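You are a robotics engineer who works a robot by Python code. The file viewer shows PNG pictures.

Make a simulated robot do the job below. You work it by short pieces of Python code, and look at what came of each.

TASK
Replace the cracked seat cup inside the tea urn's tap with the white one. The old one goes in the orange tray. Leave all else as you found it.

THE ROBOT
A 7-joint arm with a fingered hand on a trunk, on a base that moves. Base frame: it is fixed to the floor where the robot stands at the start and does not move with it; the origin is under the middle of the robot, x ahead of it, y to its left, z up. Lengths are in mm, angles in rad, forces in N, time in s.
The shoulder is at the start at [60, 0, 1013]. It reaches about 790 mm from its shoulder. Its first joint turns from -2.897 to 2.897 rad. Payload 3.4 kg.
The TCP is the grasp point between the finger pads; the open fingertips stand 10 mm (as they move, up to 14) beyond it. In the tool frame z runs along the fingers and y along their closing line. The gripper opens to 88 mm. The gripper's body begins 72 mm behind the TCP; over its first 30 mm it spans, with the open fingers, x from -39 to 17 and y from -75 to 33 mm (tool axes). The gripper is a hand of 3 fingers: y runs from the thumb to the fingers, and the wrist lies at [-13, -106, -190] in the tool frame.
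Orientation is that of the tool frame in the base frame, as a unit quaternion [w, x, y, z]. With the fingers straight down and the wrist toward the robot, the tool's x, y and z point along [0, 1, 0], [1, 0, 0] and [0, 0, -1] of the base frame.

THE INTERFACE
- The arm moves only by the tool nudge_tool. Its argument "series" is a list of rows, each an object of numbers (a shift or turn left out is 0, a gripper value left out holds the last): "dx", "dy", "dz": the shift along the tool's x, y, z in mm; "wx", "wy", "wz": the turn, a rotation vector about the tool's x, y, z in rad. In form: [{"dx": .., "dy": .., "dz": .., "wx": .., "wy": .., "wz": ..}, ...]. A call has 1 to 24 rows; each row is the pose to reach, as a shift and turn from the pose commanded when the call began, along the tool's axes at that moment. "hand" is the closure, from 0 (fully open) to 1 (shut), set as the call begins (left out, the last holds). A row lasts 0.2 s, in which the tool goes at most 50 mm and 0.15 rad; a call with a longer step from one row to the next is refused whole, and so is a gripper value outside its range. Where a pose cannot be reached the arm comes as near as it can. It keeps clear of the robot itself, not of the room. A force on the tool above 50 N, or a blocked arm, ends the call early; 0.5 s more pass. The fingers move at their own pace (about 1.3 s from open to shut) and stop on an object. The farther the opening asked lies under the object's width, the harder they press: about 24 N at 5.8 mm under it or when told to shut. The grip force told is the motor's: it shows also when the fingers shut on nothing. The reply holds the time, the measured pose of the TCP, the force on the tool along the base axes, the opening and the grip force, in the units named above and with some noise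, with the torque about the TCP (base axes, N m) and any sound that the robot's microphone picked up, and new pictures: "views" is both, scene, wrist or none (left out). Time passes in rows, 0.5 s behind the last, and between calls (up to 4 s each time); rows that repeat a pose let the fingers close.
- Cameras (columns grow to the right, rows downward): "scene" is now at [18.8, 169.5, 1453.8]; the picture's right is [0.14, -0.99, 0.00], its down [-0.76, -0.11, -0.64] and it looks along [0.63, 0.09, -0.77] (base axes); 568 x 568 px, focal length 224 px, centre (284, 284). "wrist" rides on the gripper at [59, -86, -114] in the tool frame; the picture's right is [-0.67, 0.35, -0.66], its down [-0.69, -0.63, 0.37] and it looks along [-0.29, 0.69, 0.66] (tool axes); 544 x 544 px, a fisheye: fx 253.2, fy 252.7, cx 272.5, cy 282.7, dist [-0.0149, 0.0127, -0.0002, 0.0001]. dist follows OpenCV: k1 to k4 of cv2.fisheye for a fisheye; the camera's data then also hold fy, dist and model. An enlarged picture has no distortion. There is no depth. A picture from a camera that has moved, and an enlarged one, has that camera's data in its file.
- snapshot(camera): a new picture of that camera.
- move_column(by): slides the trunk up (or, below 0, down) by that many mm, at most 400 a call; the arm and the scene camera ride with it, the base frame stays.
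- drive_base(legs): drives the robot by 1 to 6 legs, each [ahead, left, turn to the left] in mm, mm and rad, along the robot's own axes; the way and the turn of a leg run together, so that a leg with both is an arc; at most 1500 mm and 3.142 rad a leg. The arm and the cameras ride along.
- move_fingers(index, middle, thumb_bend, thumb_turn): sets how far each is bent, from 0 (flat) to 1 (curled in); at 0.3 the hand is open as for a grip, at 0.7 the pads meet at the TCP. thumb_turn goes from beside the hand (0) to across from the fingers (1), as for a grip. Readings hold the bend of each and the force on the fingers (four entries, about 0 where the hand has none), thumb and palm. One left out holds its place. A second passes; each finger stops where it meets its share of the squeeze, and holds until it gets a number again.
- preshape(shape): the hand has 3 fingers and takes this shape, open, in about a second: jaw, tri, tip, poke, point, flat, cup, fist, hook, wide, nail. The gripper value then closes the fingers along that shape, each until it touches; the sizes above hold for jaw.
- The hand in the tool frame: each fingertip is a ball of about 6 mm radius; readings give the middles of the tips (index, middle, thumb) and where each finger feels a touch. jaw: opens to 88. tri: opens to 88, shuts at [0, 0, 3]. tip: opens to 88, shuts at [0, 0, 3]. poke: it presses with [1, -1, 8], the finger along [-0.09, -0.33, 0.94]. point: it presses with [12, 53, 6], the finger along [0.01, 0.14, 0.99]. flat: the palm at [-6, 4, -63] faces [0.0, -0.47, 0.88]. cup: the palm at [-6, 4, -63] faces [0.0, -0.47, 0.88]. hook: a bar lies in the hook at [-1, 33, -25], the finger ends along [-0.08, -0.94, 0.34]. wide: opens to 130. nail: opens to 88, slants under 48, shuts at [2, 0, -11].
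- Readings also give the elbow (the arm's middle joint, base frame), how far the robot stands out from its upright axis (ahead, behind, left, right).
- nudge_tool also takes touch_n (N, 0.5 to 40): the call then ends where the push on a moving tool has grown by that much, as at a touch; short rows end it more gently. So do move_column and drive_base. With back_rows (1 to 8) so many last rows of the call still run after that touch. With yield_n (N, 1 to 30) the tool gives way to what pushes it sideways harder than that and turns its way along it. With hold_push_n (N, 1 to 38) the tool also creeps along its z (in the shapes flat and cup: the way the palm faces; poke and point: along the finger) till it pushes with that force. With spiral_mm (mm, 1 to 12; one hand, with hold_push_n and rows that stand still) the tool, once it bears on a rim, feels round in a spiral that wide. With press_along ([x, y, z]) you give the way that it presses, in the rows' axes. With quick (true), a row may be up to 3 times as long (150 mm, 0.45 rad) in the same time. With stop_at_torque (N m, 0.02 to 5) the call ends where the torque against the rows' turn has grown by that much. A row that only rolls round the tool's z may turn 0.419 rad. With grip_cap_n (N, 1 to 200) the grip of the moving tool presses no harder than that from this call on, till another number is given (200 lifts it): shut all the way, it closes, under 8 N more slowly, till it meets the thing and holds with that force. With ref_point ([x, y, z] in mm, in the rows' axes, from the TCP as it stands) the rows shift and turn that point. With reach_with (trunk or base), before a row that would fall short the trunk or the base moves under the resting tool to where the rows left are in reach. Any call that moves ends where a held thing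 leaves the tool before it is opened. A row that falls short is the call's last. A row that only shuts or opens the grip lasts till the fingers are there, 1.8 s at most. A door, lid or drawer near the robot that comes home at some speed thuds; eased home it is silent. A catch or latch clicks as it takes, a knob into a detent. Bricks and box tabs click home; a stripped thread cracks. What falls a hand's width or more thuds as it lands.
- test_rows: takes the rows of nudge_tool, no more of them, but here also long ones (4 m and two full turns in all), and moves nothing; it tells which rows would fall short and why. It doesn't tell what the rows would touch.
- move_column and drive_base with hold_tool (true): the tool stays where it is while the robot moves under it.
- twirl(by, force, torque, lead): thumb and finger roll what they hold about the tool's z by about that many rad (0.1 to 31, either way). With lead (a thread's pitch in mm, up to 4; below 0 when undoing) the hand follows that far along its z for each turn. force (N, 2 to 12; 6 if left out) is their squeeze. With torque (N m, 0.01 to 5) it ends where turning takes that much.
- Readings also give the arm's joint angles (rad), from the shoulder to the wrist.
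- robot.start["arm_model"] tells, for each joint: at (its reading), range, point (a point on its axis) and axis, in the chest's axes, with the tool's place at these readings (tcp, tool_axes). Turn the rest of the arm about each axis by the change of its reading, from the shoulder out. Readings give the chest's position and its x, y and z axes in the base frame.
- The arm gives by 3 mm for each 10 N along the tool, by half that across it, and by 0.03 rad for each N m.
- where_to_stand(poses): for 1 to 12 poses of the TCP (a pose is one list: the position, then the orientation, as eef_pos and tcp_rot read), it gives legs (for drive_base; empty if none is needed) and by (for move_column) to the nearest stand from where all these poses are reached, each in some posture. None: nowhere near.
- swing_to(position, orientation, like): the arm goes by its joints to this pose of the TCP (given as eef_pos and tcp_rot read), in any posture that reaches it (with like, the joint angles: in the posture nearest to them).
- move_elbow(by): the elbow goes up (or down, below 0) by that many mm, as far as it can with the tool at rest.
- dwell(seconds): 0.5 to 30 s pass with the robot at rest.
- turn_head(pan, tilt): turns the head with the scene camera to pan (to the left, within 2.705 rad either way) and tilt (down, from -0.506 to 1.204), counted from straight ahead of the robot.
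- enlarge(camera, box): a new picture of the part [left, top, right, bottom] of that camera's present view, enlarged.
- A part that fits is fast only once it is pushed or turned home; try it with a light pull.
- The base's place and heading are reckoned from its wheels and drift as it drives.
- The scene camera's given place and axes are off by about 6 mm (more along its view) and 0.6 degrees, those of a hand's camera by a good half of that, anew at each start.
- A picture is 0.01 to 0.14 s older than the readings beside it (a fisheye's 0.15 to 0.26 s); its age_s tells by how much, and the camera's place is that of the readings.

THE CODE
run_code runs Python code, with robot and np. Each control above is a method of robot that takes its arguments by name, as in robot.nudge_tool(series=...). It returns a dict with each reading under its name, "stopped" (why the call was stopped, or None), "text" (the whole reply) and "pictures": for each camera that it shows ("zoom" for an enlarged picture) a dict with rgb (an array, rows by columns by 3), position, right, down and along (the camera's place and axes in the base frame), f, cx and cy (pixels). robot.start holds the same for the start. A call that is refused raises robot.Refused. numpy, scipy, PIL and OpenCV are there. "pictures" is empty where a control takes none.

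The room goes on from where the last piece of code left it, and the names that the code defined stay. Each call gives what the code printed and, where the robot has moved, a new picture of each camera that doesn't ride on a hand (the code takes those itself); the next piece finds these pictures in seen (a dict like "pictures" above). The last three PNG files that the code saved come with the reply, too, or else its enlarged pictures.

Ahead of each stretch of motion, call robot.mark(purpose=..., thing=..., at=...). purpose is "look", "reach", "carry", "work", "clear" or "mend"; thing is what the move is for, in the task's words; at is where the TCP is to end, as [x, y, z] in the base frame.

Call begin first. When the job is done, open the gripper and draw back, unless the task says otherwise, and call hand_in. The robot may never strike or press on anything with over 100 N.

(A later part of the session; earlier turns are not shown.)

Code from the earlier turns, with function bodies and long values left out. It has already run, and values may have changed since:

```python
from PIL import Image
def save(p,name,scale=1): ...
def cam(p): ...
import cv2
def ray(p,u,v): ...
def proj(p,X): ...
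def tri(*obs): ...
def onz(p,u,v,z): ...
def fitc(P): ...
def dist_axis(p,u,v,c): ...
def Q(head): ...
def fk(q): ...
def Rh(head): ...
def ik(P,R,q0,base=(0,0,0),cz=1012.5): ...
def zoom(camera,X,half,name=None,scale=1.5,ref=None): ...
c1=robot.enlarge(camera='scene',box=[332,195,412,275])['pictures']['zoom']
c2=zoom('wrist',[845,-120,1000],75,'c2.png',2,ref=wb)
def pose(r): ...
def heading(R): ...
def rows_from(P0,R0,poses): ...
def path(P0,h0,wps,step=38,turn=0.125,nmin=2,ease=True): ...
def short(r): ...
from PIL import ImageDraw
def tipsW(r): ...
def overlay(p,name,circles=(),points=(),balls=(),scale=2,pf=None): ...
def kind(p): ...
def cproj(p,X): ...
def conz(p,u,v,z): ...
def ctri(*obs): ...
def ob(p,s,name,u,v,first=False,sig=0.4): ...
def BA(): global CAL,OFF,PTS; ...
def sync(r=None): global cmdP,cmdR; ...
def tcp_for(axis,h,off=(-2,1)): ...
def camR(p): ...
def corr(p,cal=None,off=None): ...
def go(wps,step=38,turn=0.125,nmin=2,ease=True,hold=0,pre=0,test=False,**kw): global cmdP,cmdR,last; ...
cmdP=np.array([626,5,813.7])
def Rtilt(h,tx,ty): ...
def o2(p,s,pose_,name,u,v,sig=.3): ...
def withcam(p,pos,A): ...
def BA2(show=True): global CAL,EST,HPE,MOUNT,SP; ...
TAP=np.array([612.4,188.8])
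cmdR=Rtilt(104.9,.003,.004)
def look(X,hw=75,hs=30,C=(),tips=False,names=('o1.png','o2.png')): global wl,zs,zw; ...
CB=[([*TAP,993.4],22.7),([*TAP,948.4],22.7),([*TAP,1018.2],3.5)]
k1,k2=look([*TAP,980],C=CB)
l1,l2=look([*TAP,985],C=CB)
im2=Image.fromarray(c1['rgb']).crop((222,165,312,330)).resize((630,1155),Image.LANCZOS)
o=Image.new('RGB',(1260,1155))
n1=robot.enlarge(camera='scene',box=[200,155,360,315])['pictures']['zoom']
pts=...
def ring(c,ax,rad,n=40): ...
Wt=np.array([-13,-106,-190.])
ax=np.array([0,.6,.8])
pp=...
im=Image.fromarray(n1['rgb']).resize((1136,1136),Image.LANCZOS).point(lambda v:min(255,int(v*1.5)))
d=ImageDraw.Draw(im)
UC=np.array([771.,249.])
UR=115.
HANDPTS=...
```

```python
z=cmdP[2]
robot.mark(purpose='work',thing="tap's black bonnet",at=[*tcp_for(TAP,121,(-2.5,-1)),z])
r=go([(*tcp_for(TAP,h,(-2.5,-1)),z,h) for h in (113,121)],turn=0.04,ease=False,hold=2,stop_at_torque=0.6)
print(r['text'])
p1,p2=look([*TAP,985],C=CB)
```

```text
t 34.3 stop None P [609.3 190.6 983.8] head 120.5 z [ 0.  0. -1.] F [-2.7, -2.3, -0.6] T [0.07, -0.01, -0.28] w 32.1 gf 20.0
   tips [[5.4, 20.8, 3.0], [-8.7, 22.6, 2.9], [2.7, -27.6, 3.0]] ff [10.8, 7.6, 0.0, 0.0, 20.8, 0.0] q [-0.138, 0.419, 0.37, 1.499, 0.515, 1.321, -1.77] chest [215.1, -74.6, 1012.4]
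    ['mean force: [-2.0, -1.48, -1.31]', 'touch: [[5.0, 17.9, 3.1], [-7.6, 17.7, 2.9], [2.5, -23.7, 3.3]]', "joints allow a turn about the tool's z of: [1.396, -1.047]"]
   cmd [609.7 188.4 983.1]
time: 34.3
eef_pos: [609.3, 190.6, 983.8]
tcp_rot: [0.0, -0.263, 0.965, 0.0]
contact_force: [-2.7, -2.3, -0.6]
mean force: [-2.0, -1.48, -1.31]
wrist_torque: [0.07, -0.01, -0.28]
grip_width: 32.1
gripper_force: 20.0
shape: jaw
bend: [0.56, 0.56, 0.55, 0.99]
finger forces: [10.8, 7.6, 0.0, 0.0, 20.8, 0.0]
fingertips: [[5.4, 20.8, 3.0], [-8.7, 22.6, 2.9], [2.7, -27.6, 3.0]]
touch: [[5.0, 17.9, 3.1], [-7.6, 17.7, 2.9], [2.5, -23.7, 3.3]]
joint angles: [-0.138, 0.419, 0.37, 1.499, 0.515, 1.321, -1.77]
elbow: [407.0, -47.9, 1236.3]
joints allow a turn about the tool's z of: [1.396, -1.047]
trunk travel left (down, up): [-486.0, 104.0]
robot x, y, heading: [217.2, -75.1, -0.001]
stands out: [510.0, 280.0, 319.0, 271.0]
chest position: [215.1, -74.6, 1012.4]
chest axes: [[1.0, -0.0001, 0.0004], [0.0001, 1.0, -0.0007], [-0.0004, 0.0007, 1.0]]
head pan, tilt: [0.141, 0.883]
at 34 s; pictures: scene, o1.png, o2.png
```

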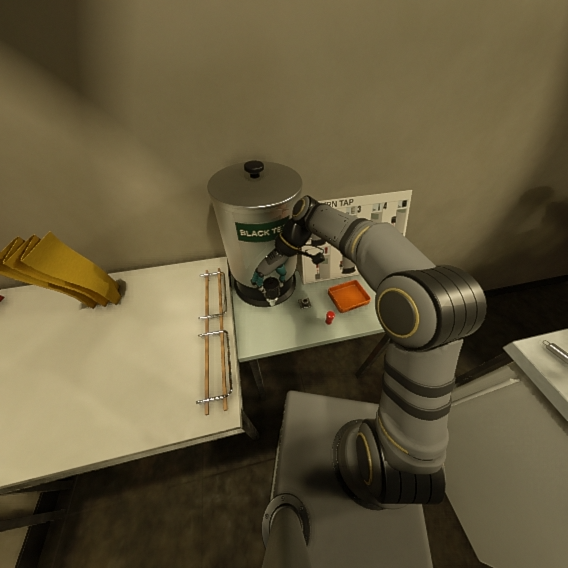

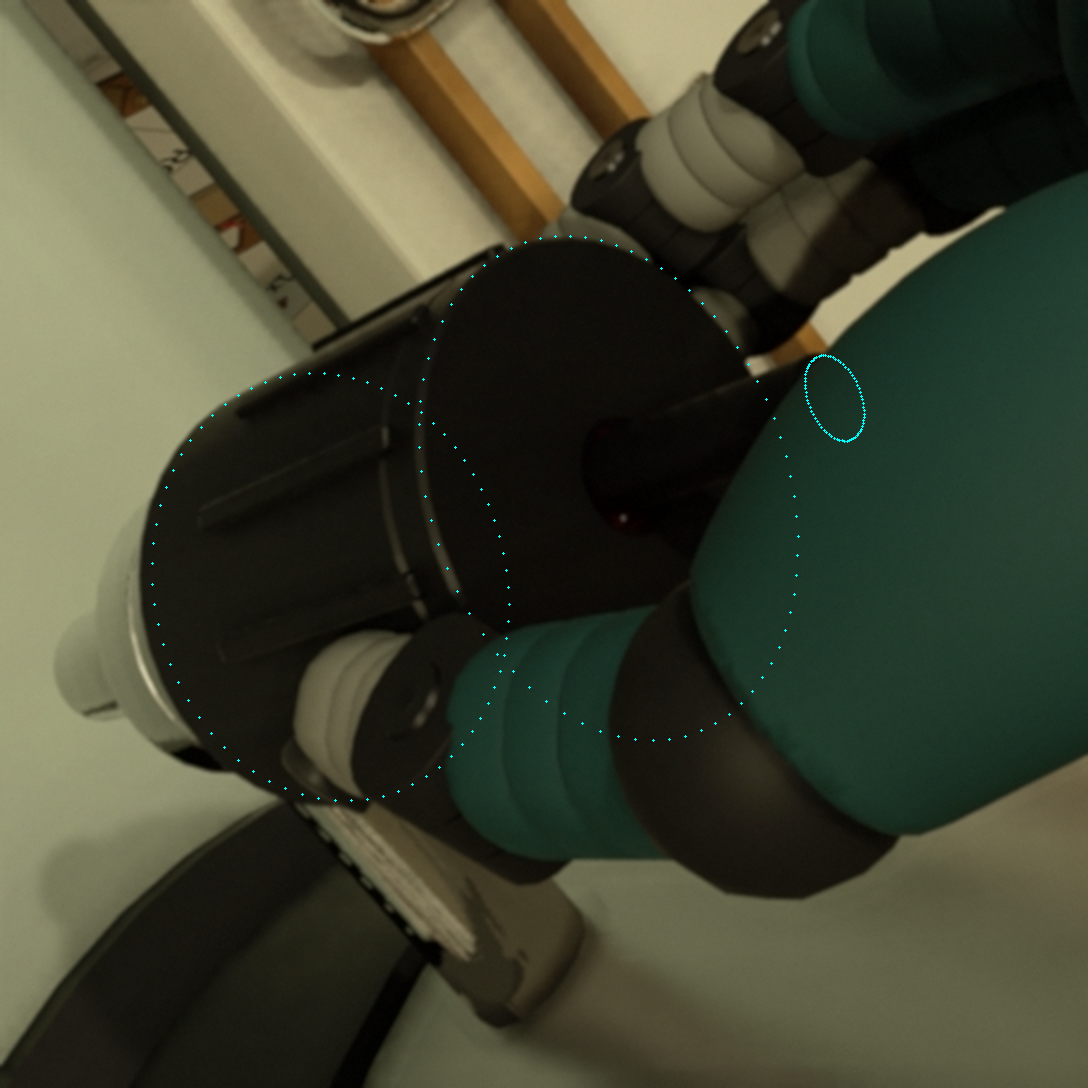

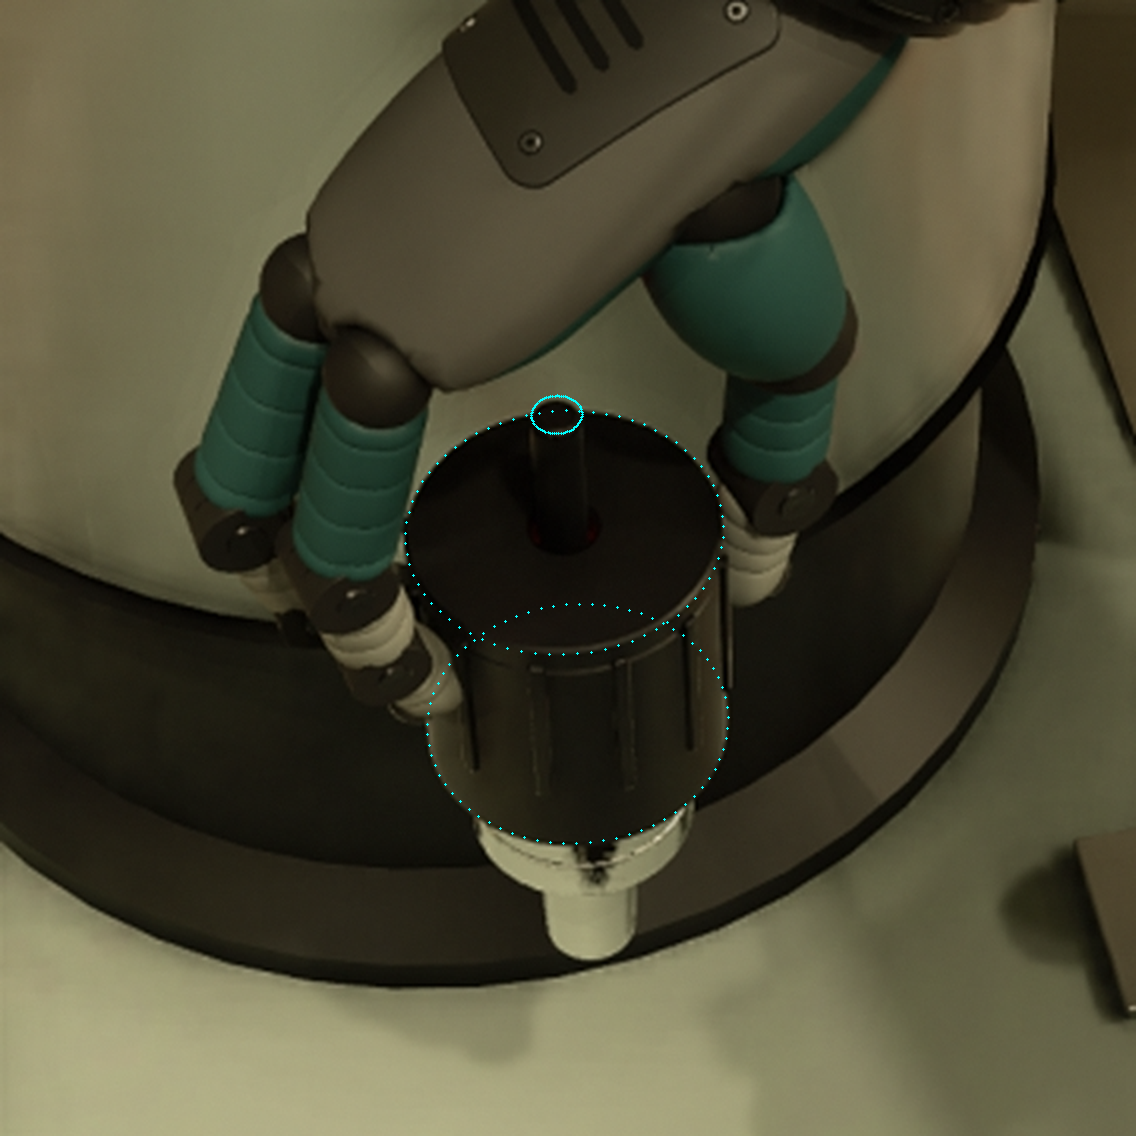

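```python
OFFB=(-2,-1.5); zb=980.
def arc(h1,z,n=4):
    h0=heading(cmdR); z0=cmdP[2]
    return [(*tcp_for(TAP,h0+(h1-h0)*t,OFFB),z0+(z-z0)*t,h0+(h1-h0)*t) for t in np.linspace(0,1,n+1)[1:]]
robot.mark(purpose='work',thing="tap's black bonnet",at=[*tcp_for(TAP,70,OFFB),zb])
r=go(arc(70,zb),pre=3,turn=0.135,hand=0.35)
r=go([],pre=4,hand=1.0,grip_cap_n=20)
q1,q2=look([*TAP,985],C=CB,names=('o3.png','o4.png'))
robot.mark(purpose='work',thing="tap's black bonnet",at=[*tcp_for(TAP,121,OFFB),zb+1])
r=go(arc(121,zb+1),turn=0.08,hold=2,stop_at_torque=0.6)
p1,p2=look([*TAP,985],C=CB)
```

```text
t 38.4 stop None P [611.  193.4 980. ] head 70.1 z [ 0.002 -0.    -1.   ] F [-0.1, 0.0, -0.3] T [-0.02, 0.0, 0.03] w 59.4 gf 0.1
   tips [[5.4, 34.1, 3.9], [-9.1, 34.1, 2.6], [0.0, -35.9, 2.8]] ff [0.1, 0.1, 0.0, 0.0, 0.0, 0.0] q [-0.185, 0.087, 0.314, 1.918, 0.6, 0.726, -1.103] chest [215.1, -74.4, 1012.4]
    ["joints allow a turn about the tool's z of: [0.349, -1.92]"]
   cmd [611.  190.9 980. ]
t 40.1 stop None P [611.  193.5 979.7] head 70.2 z [ 0.002 -0.    -1.   ] F [0.1, 0.6, -0.5] T [0.02, 0.01, 0.04] w 35.5 gf 14.2
   tips [[5.3, 19.4, 3.5], [-10.3, 20.8, 3.1], [0.5, -29.6, 2.9]] ff [9.4, 4.7, 0.0, 0.1, 13.2, 0.0] q [-0.185, 0.087, 0.314, 1.918, 0.6, 0.726, -1.103] chest [215.1, -74.2, 1012.4]
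    ['mean force: [0.16, 0.39, 0.19]', 'touch: [[4.6, 16.3, 3.2], [-8.5, 16.8, 2.7], [0.4, -26.0, 3.3]]', "joints allow a turn about the tool's z of: [0.349, -1.92]"]
   cmd [611.  190.9 980. ]
t 43.2 stop None P [608.5 191.  981.7] head 120.9 z [-0.002  0.001 -1.   ] F [-4.4, 0.0, -0.1] T [0.08, 0.04, -0.05] w 33.8 gf 19.6
   tips [[5.3, 19.4, 3.5], [-9.6, 20.7, 2.7], [-0.3, -30.8, 2.7]] ff [12.2, 6.5, 0.0, 0.0, 16.3, 0.0] q [-0.133, 0.424, 0.382, 1.499, 0.511, 1.318, -1.772] chest [215.0, -74.3, 1012.4]
    ['mean force: [-4.04, 0.33, -0.06]', 'touch: [[5.4, 17.2, 3.5], [-8.1, 17.1, 3.0], [-0.5, -27.2, 2.6]]', "joints allow a turn about the tool's z of: [1.396, -1.047]"]
   cmd [609.9 189.1 981. ]
at 43 s; pictures: scene, o4.png, o1.png, o2.png
```

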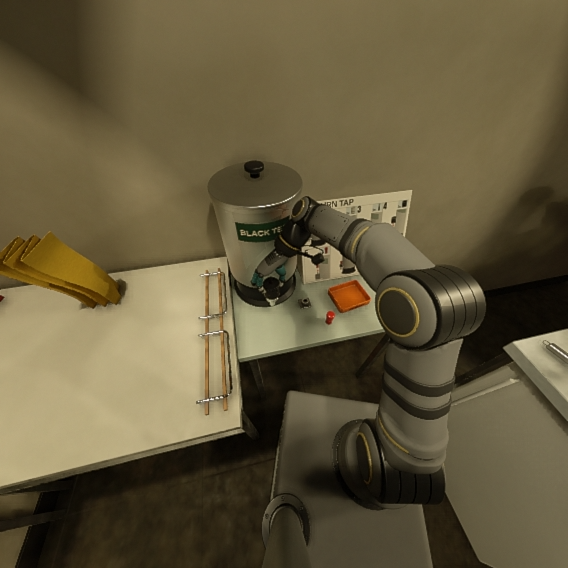

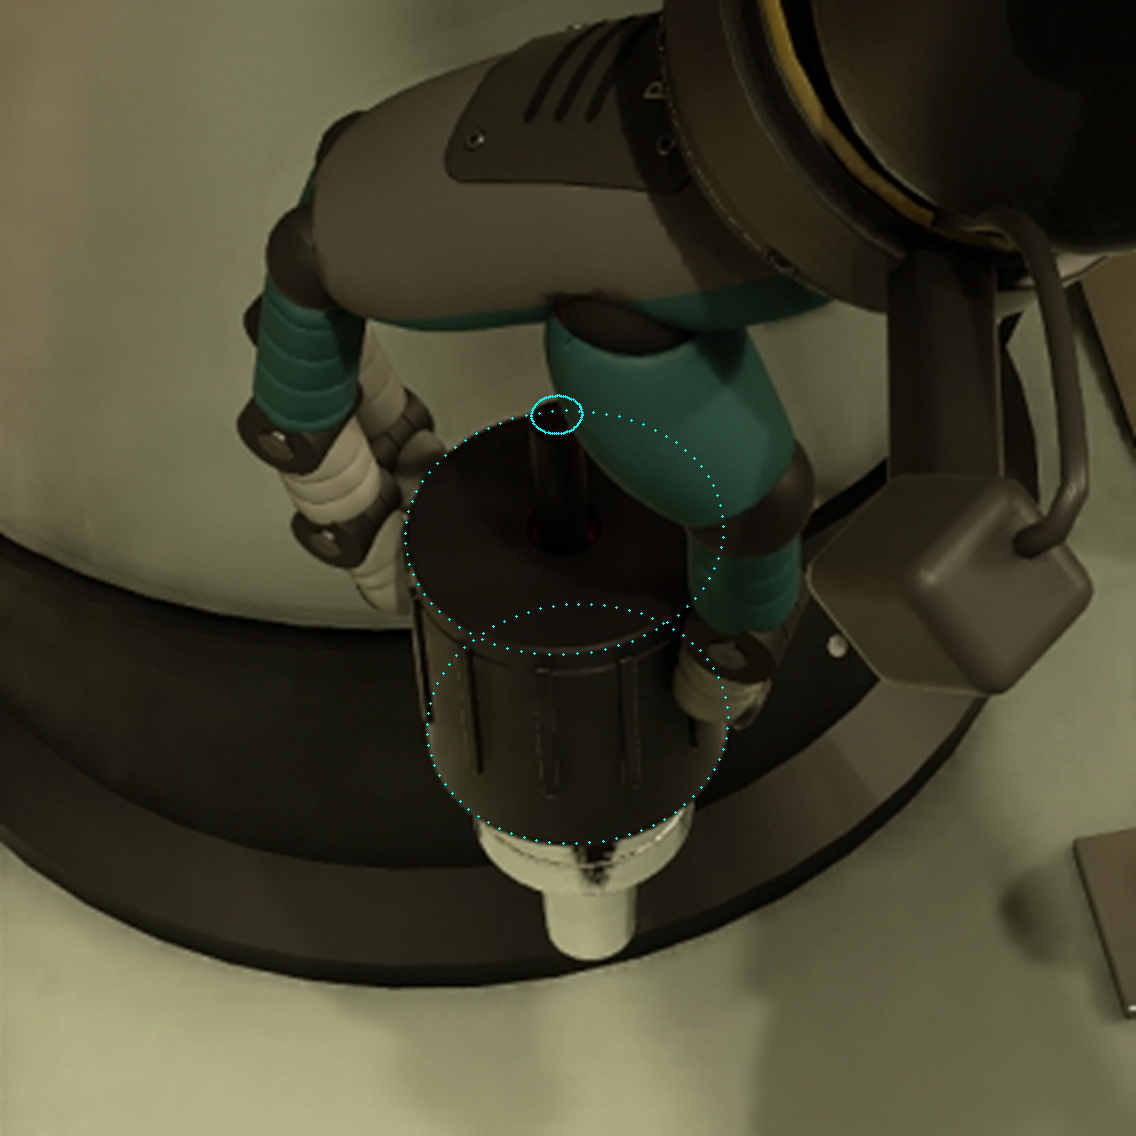

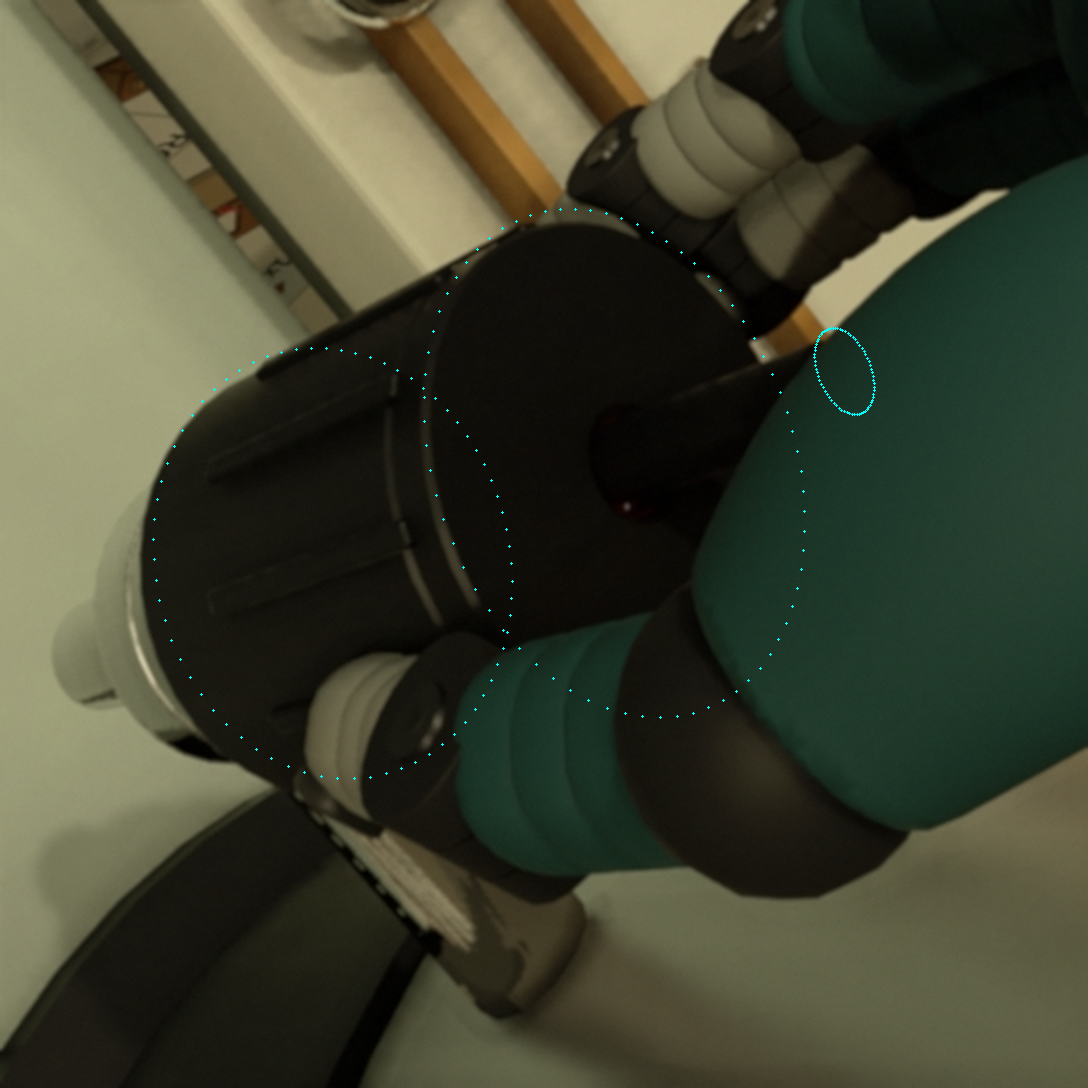

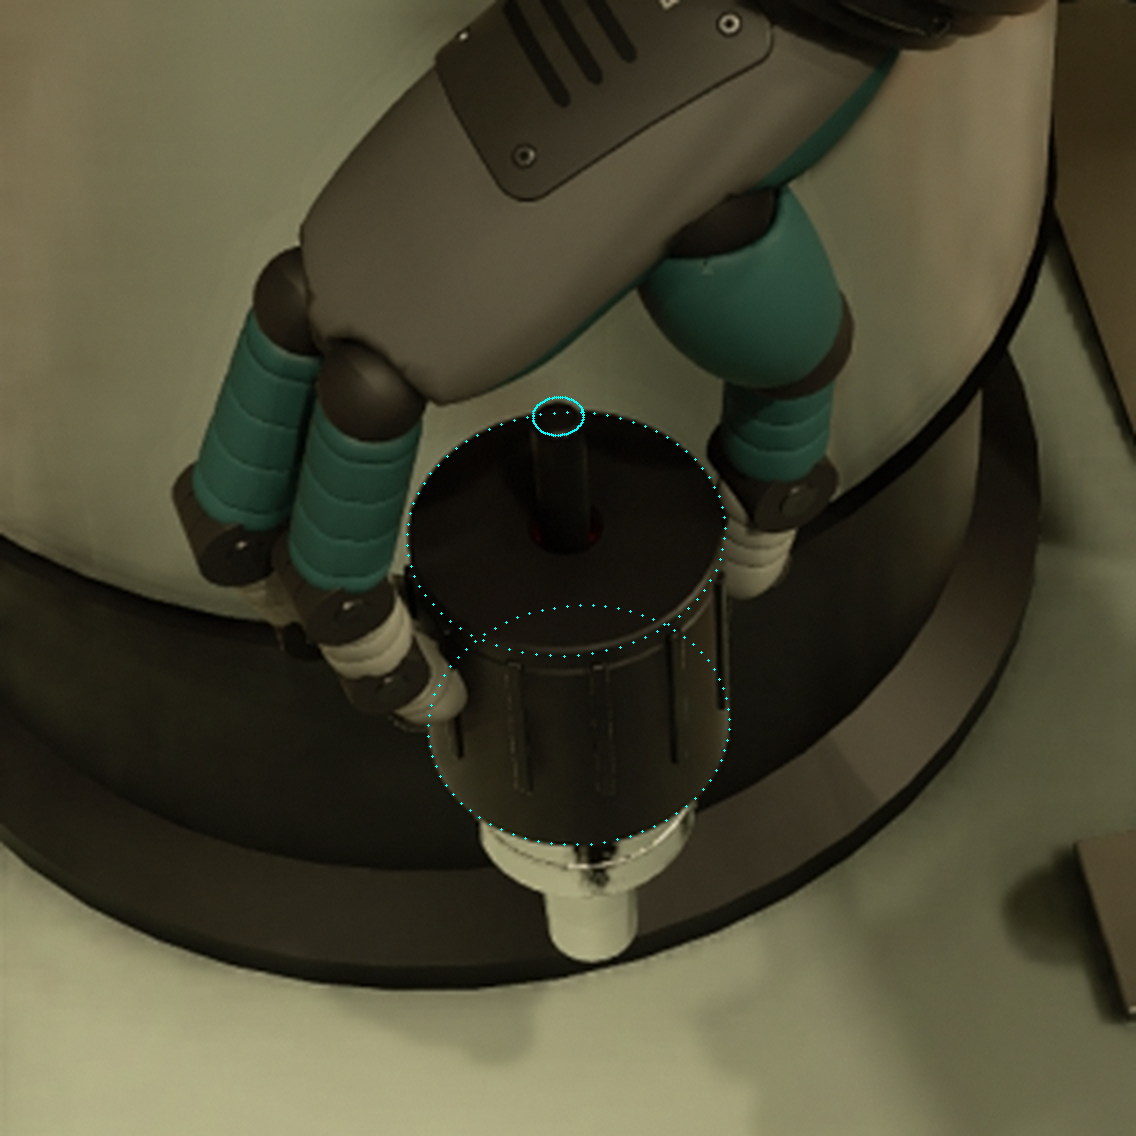

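```python
def gray(p): return cv2.cvtColor(p['rgb'],cv2.COLOR_RGB2GRAY).astype(np.float32)
def shift(pa,pb,box,s=2):
    """shift of a patch of pa (box in 2x pixels) as found in pb, in 1x pixels, less the change of the picture's centre"""
    l,t,r_,b=[int(v/s) for v in box]; A=gray(pa); Bm=gray(pb)
    m=cv2.matchTemplate(Bm,A[t:b,l:r_],cv2.TM_CCOEFF_NORMED); _,mx,_,(u,v)=cv2.minMaxLoc(m)
    du=0.5*(m[v,u-1]-m[v,u+1])/(m[v,u-1]-2*m[v,u]+m[v,u+1]); dv=0.5*(m[v-1,u]-m[v+1,u])/(m[v-1,u]-2*m[v,u]+m[v+1,u])
    return np.round([u+du-l,v+dv-t,mx],2)
print('spout',shift(l2,p2,(530,900,660,980)),'bonnet bottom',shift(l2,p2,(490,815,580,850)),'ribs',shift(l2,p2,(490,640,690,790)),'stem',shift(l2,p2,(525,392,590,430)),'top edge',shift(l2,p2,(600,400,690,470)))
print(l2['f'])
cmdP=cmdP+np.array([1,2.2,0])
```

```text
spout [0.26 0.22 1.  ] bonnet bottom [-0.33 -0.93  0.99] ribs [ 1.27 -1.32  0.89] stem [-0.11 -0.31  0.98] top edge [ 0.4  -1.19  1.  ]
2121.0
at 43 s; pictures: none, as the robot has not moved
```

```python
robot.mark(purpose='reach',thing="tap's black bonnet",at=[*TAP,981])
r=robot.preshape(shape='tip'); last=r; short(r); print(r['bend'])
r=go([(*TAP,981,96)],turn=0.12,hand=0.3)
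p1,p2=look([*TAP,985],C=CB,tips=True)
```

```text
t 44.1 stop None P [605.3 199.1 976.7] head 121.7 z [-0.004 -0.007 -1.   ] F [-8.0, 23.8, -15.6] T [-0.46, -0.04, 0.13] w 84.9 gf 0.1
   tips [[1.3, 48.1, 2.1], [-8.6, 11.3, -16.8], [1.4, -47.8, 2.0]] ff [0.1, 47.7, 0.0, 0.1, 0.7, 0.0] q [-0.143, 0.433, 0.386, 1.499, 0.506, 1.312, -1.77] chest [215.0, -71.9, 1013.2]
    ['touch: [-, [-7.8, 7.0, -13.8], [1.1, -35.4, -17.9]]']
[0.31, 0.76, 0.32, 0.97]
t 46.4 stop None P [611.2 189.1 981.1] head 96.0 z [ 0.004  0.    -1.   ] F [0.0, 1.5, -0.1] T [-0.02, 0.02, -0.01] w 62.1 gf 0.1
   tips [[-0.3, 37.7, 2.7], [-8.1, -2.3, -39.4], [-0.3, -37.6, 3.0]] ff [0.1, 0.5, 0.0, 0.0, 0.0, 0.0] q [-0.117, 0.244, 0.344, 1.733, 0.621, 1.033, -1.522] chest [216.0, -75.9, 1012.3]
    ['touch: [-, [-3.3, 0.1, -26.0], -]', "joints allow a turn about the tool's z of: [0.873, -1.571]"]
   cmd [612.4 188.8 981. ]
at 46 s; pictures: scene, o1.png, o2.png
```

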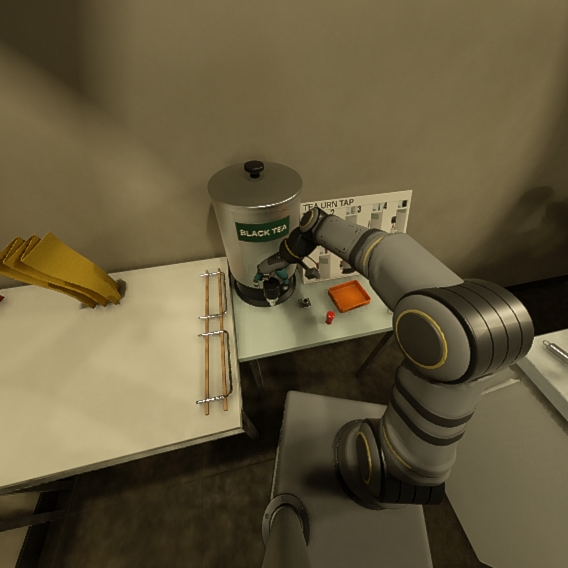

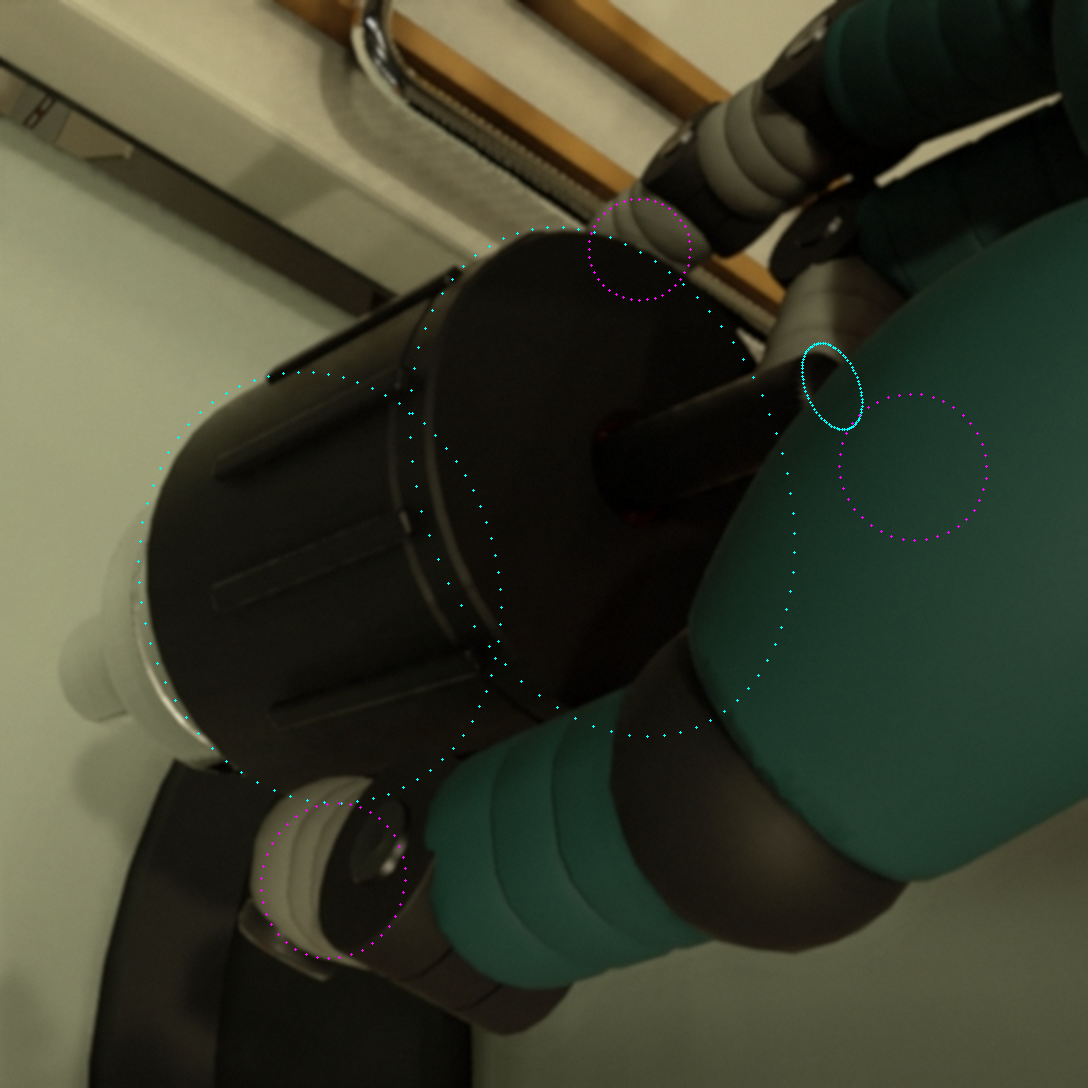

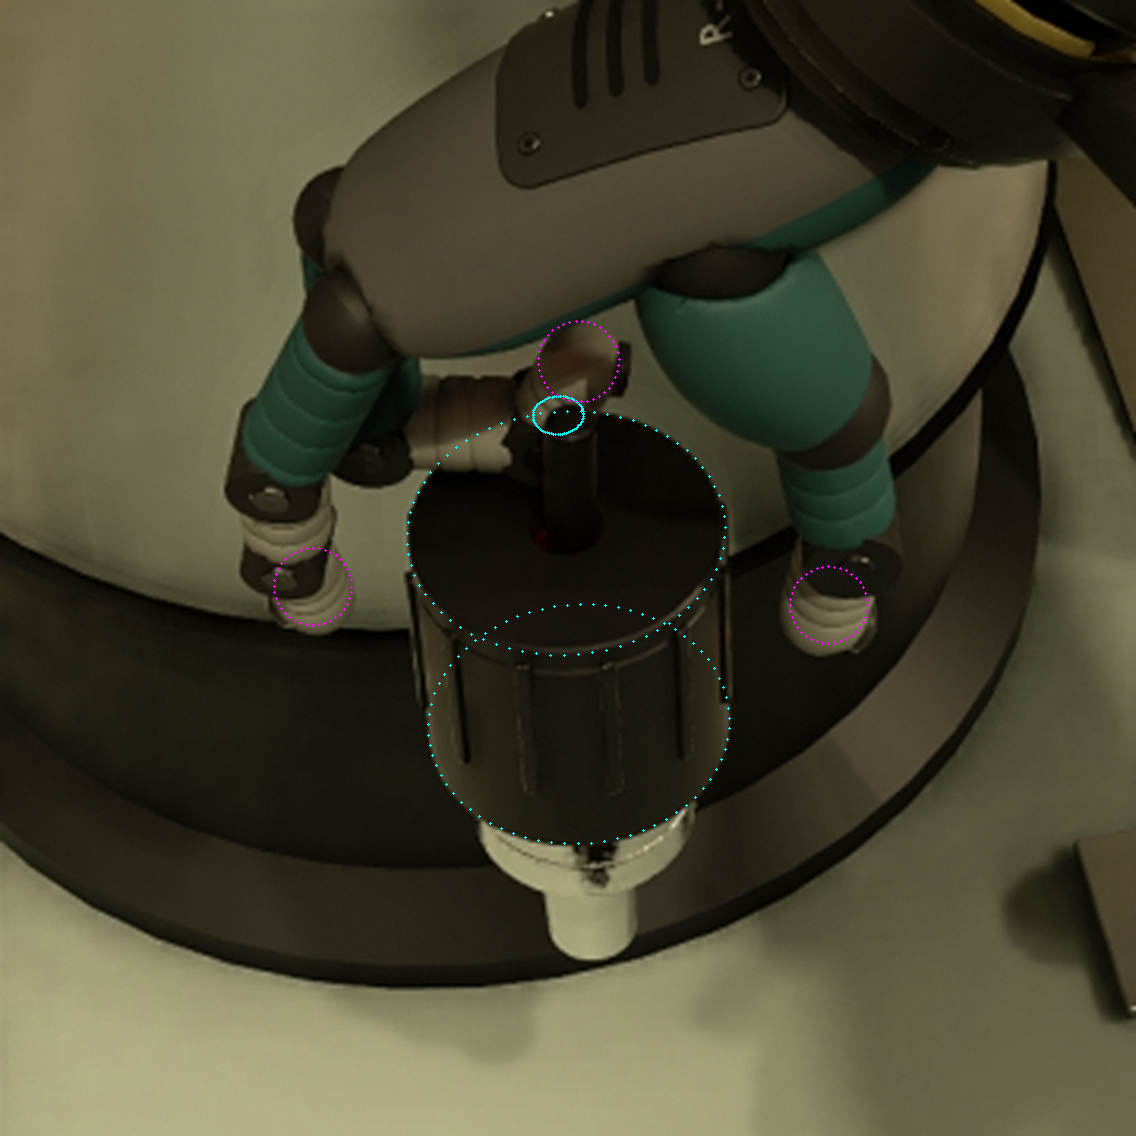

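```python
print('spout',shift(l2,p2,(530,900,660,980)))
robot.mark(purpose='work',thing="tap's black bonnet",at=[*TAP,982])
r=robot.twirl(by=-1.0,force=7,lead=-3); last=r; short(r); print(r['text'])
s1,s2=look([*TAP,985],C=CB)
print('spout',shift(l2,s2,(530,900,660,980)),'bonnet bottom',shift(l2,s2,(490,815,580,850)),'top edge',shift(l2,s2,(640,420,700,480)))
```

```text
spout [ 0.07 -0.34  0.99]
t 52.3 stop the arm was blocked (hand on something outside); the commanded pose is now the measured one P [610.2 186.1 980.5] head 133.8 z [-0.001  0.002 -1.   ] F [5.5, 7.3, -0.1] T [-0.18, 0.15, -0.04] w 38.5 gf 6.0
   tips [[-0.7, 25.4, 2.6], [-8.6, -2.0, -48.1], [-1.0, -25.8, 1.6]] ff [5.8, 7.2, 0.1, 0.1, 4.3, 0.1] q [-0.148, 0.539, 0.412, 1.346, 0.422, 1.473, -1.89] chest [212.6, -77.9, 1013.0]
    ['touch: [[-1.0, 22.2, 3.5], [-3.7, 0.6, -33.6], [-0.7, -21.6, 1.5]]', 'the wrist leant on something, up to 34 N', 'hardest press of base, trunk or arm so far: 33 N', 'stops so far: 1', 'stopped: the arm was blocked (hand on something outside); the commanded pose is now the measured one', 'fingers rolled: -0.628', 'strokes: 1']
time: 52.3
eef_pos: [610.2, 186.1, 980.5]
tcp_rot: [0.0, -0.373, 0.928, 0.001]
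contact_force: [5.5, 7.3, -0.1]
wrist_torque: [-0.18, 0.15, -0.04]
grip_width: 38.5
gripper_force: 6.0
shape: tip
bend: [0.52, 1.0, 0.52, 1.0]
finger forces: [5.8, 7.2, 0.1, 0.1, 4.3, 0.1]
fingertips: [[-0.7, 25.4, 2.6], [-8.6, -2.0, -48.1], [-1.0, -25.8, 1.6]]
touch: [[-1.0, 22.2, 3.5], [-3.7, 0.6, -33.6], [-0.7, -21.6, 1.5]]
joint angles: [-0.148, 0.539, 0.412, 1.346, 0.422, 1.473, -1.89]
elbow: [432.6, -39.5, 1219.8]
the wrist leant on something, up to 34 N
trunk travel left (down, up): [-486.0, 104.0]
robot x, y, heading: [216.9, -75.3, -0.001]
stands out: [533.0, 280.0, 301.0, 271.0]
chest position: [212.6, -77.9, 1013.0]
chest axes: [[1.0, -0.0002, 0.0032], [0.0002, 1.0, 0.0013], [-0.0032, -0.0013, 1.0]]
head pan, tilt: [0.141, 0.883]
hardest press of base, trunk or arm so far: 33 N
stops so far: 1
stopped: the arm was blocked (hand on something outside); the commanded pose is now the measured one
fingers rolled: -0.628
strokes: 1
spout [1.36 0.66 0.97] bonnet bottom [ 0.14 -2.03  0.99] top edge [-2.67 -3.31  0.98]
at 52 s; hardest press of base, trunk or arm so far: 33 N; pictures: scene, o1.png, o2.png
```

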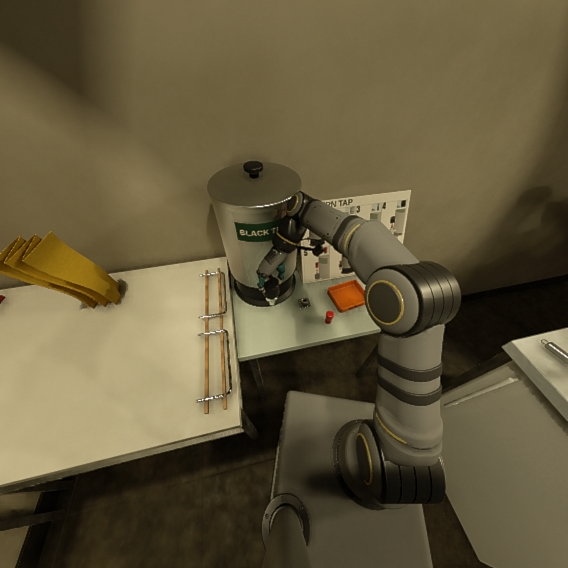

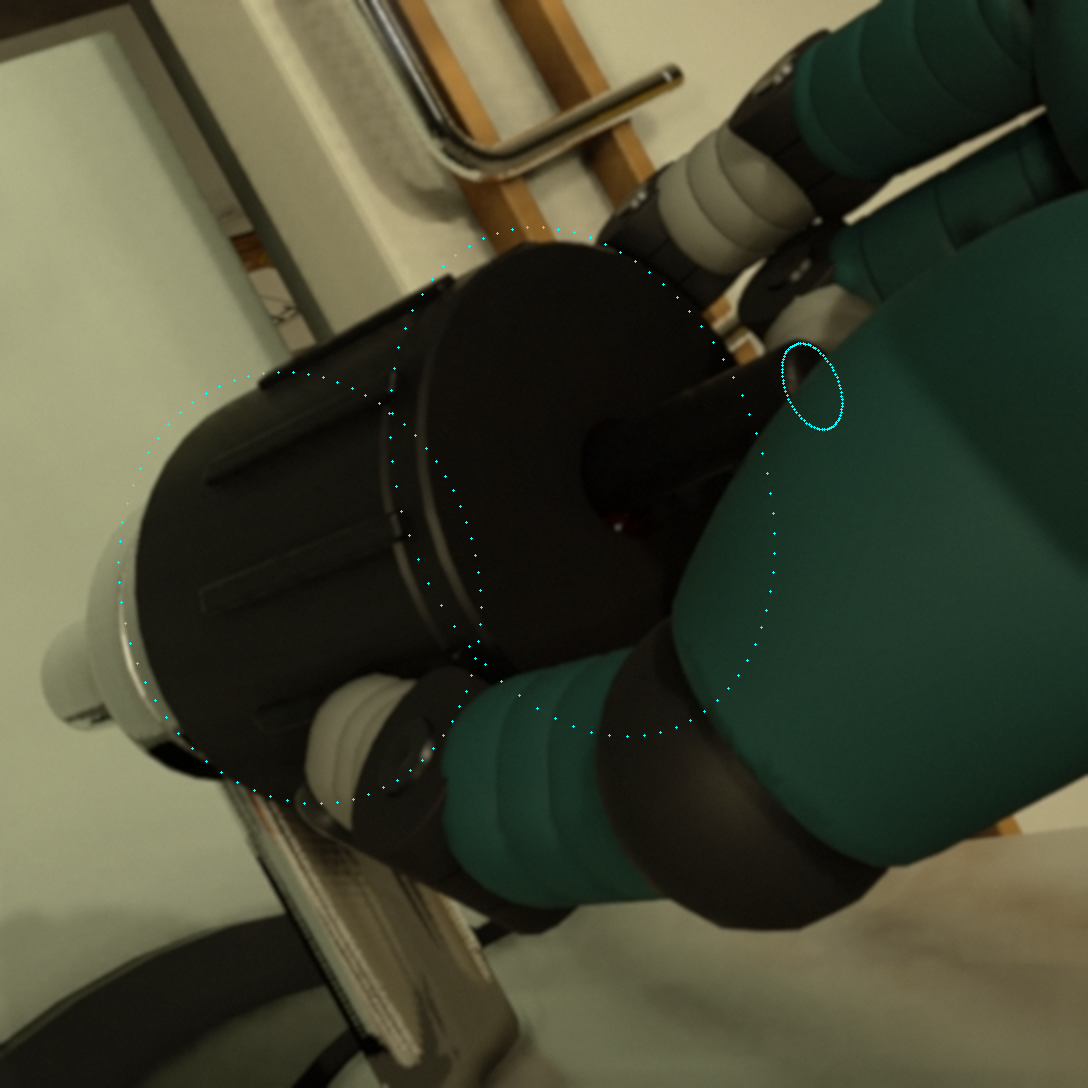

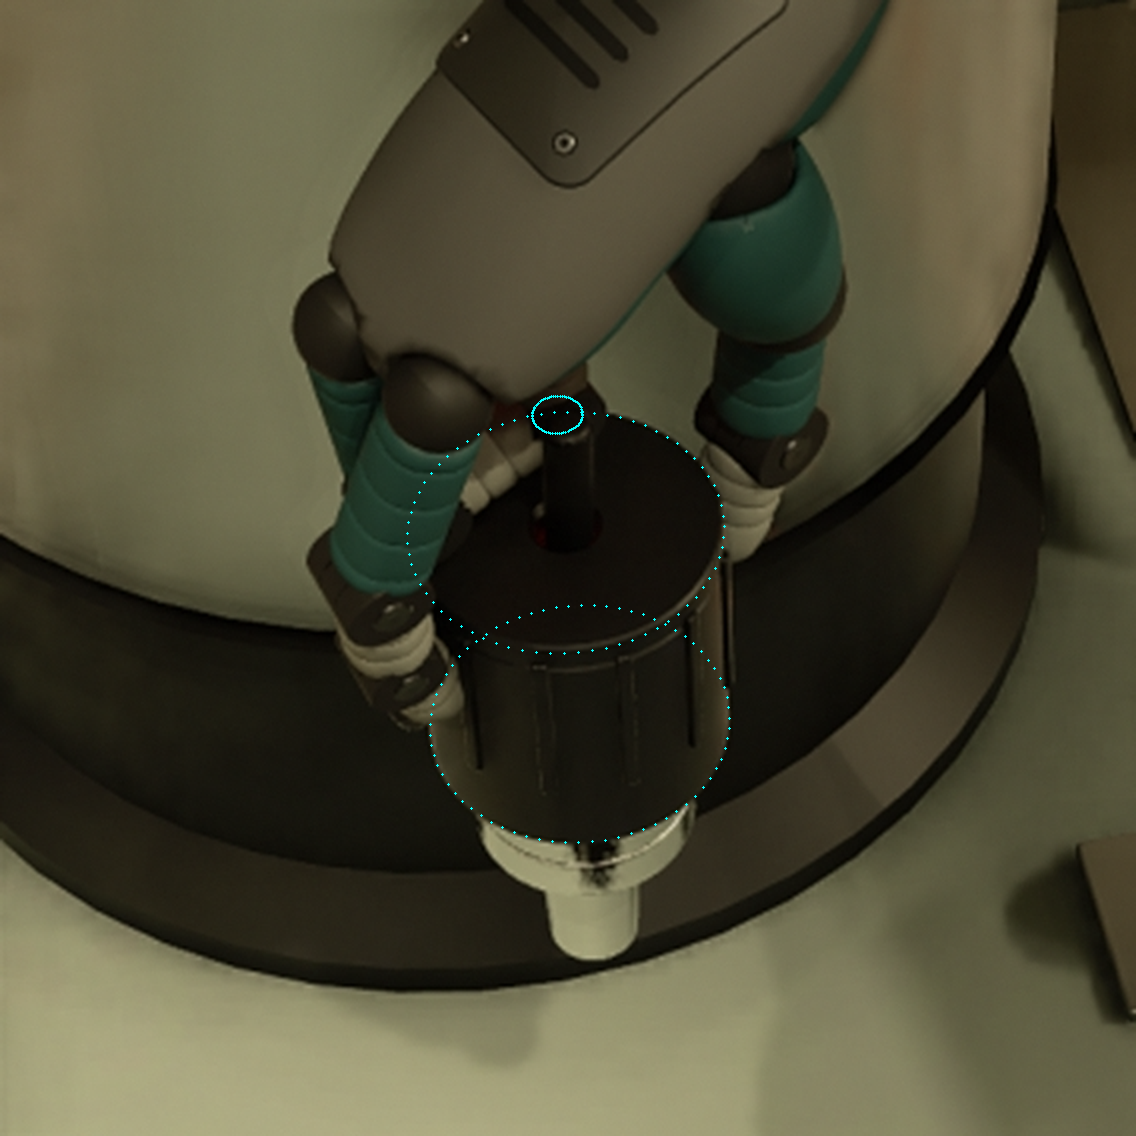

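```python
sync()
x,y=tcp_for(TAP,100,(1.5,0))
robot.mark(purpose='mend',thing="tap's black bonnet",at=[x,y,982])
r=go([(x,y,982,100)],turn=0.13,hand=0.33)
s1,s2=look([*TAP,985],C=CB,tips=True)
print('spout',shift(l2,s2,(530,900,660,980)),'bonnet bottom',shift(l2,s2,(490,815,580,850)))
print(s2['position'],l2['position'])
```

```text
t 54.6 stop None P [616.2 191.5 981.7] head 100.2 z [-0.002 -0.002 -1.   ] F [-0.2, 0.6, 0.3] T [0.01, -0.02, -0.01] w 60.5 gf 0.1
   tips [[-0.4, 35.1, 4.5], [-7.5, -3.3, -40.6], [-1.0, -36.3, 1.8]] ff [0.1, 0.0, 0.0, 0.1, 0.0, 0.1] q [-0.113, 0.304, 0.36, 1.655, 0.586, 1.093, -1.548] chest [215.4, -74.7, 1013.0]
    ["joints allow a turn about the tool's z of: [1.047, -1.396]", 'the wrist leant on something, up to 51 N', 'hardest press of base, trunk or arm so far: 51 N', 'stops so far: 1']
   cmd [613.9 189.1 982. ]
spout [-0.01 -0.55  0.99] bonnet bottom [-0.97 -1.92  0.99]
[ 234.5   94.3 1453.7] [ 234.5   94.3 1453.9]
at 55 s; hardest press of base, trunk or arm so far: 51 N; pictures: scene, o1.png, o2.png
```

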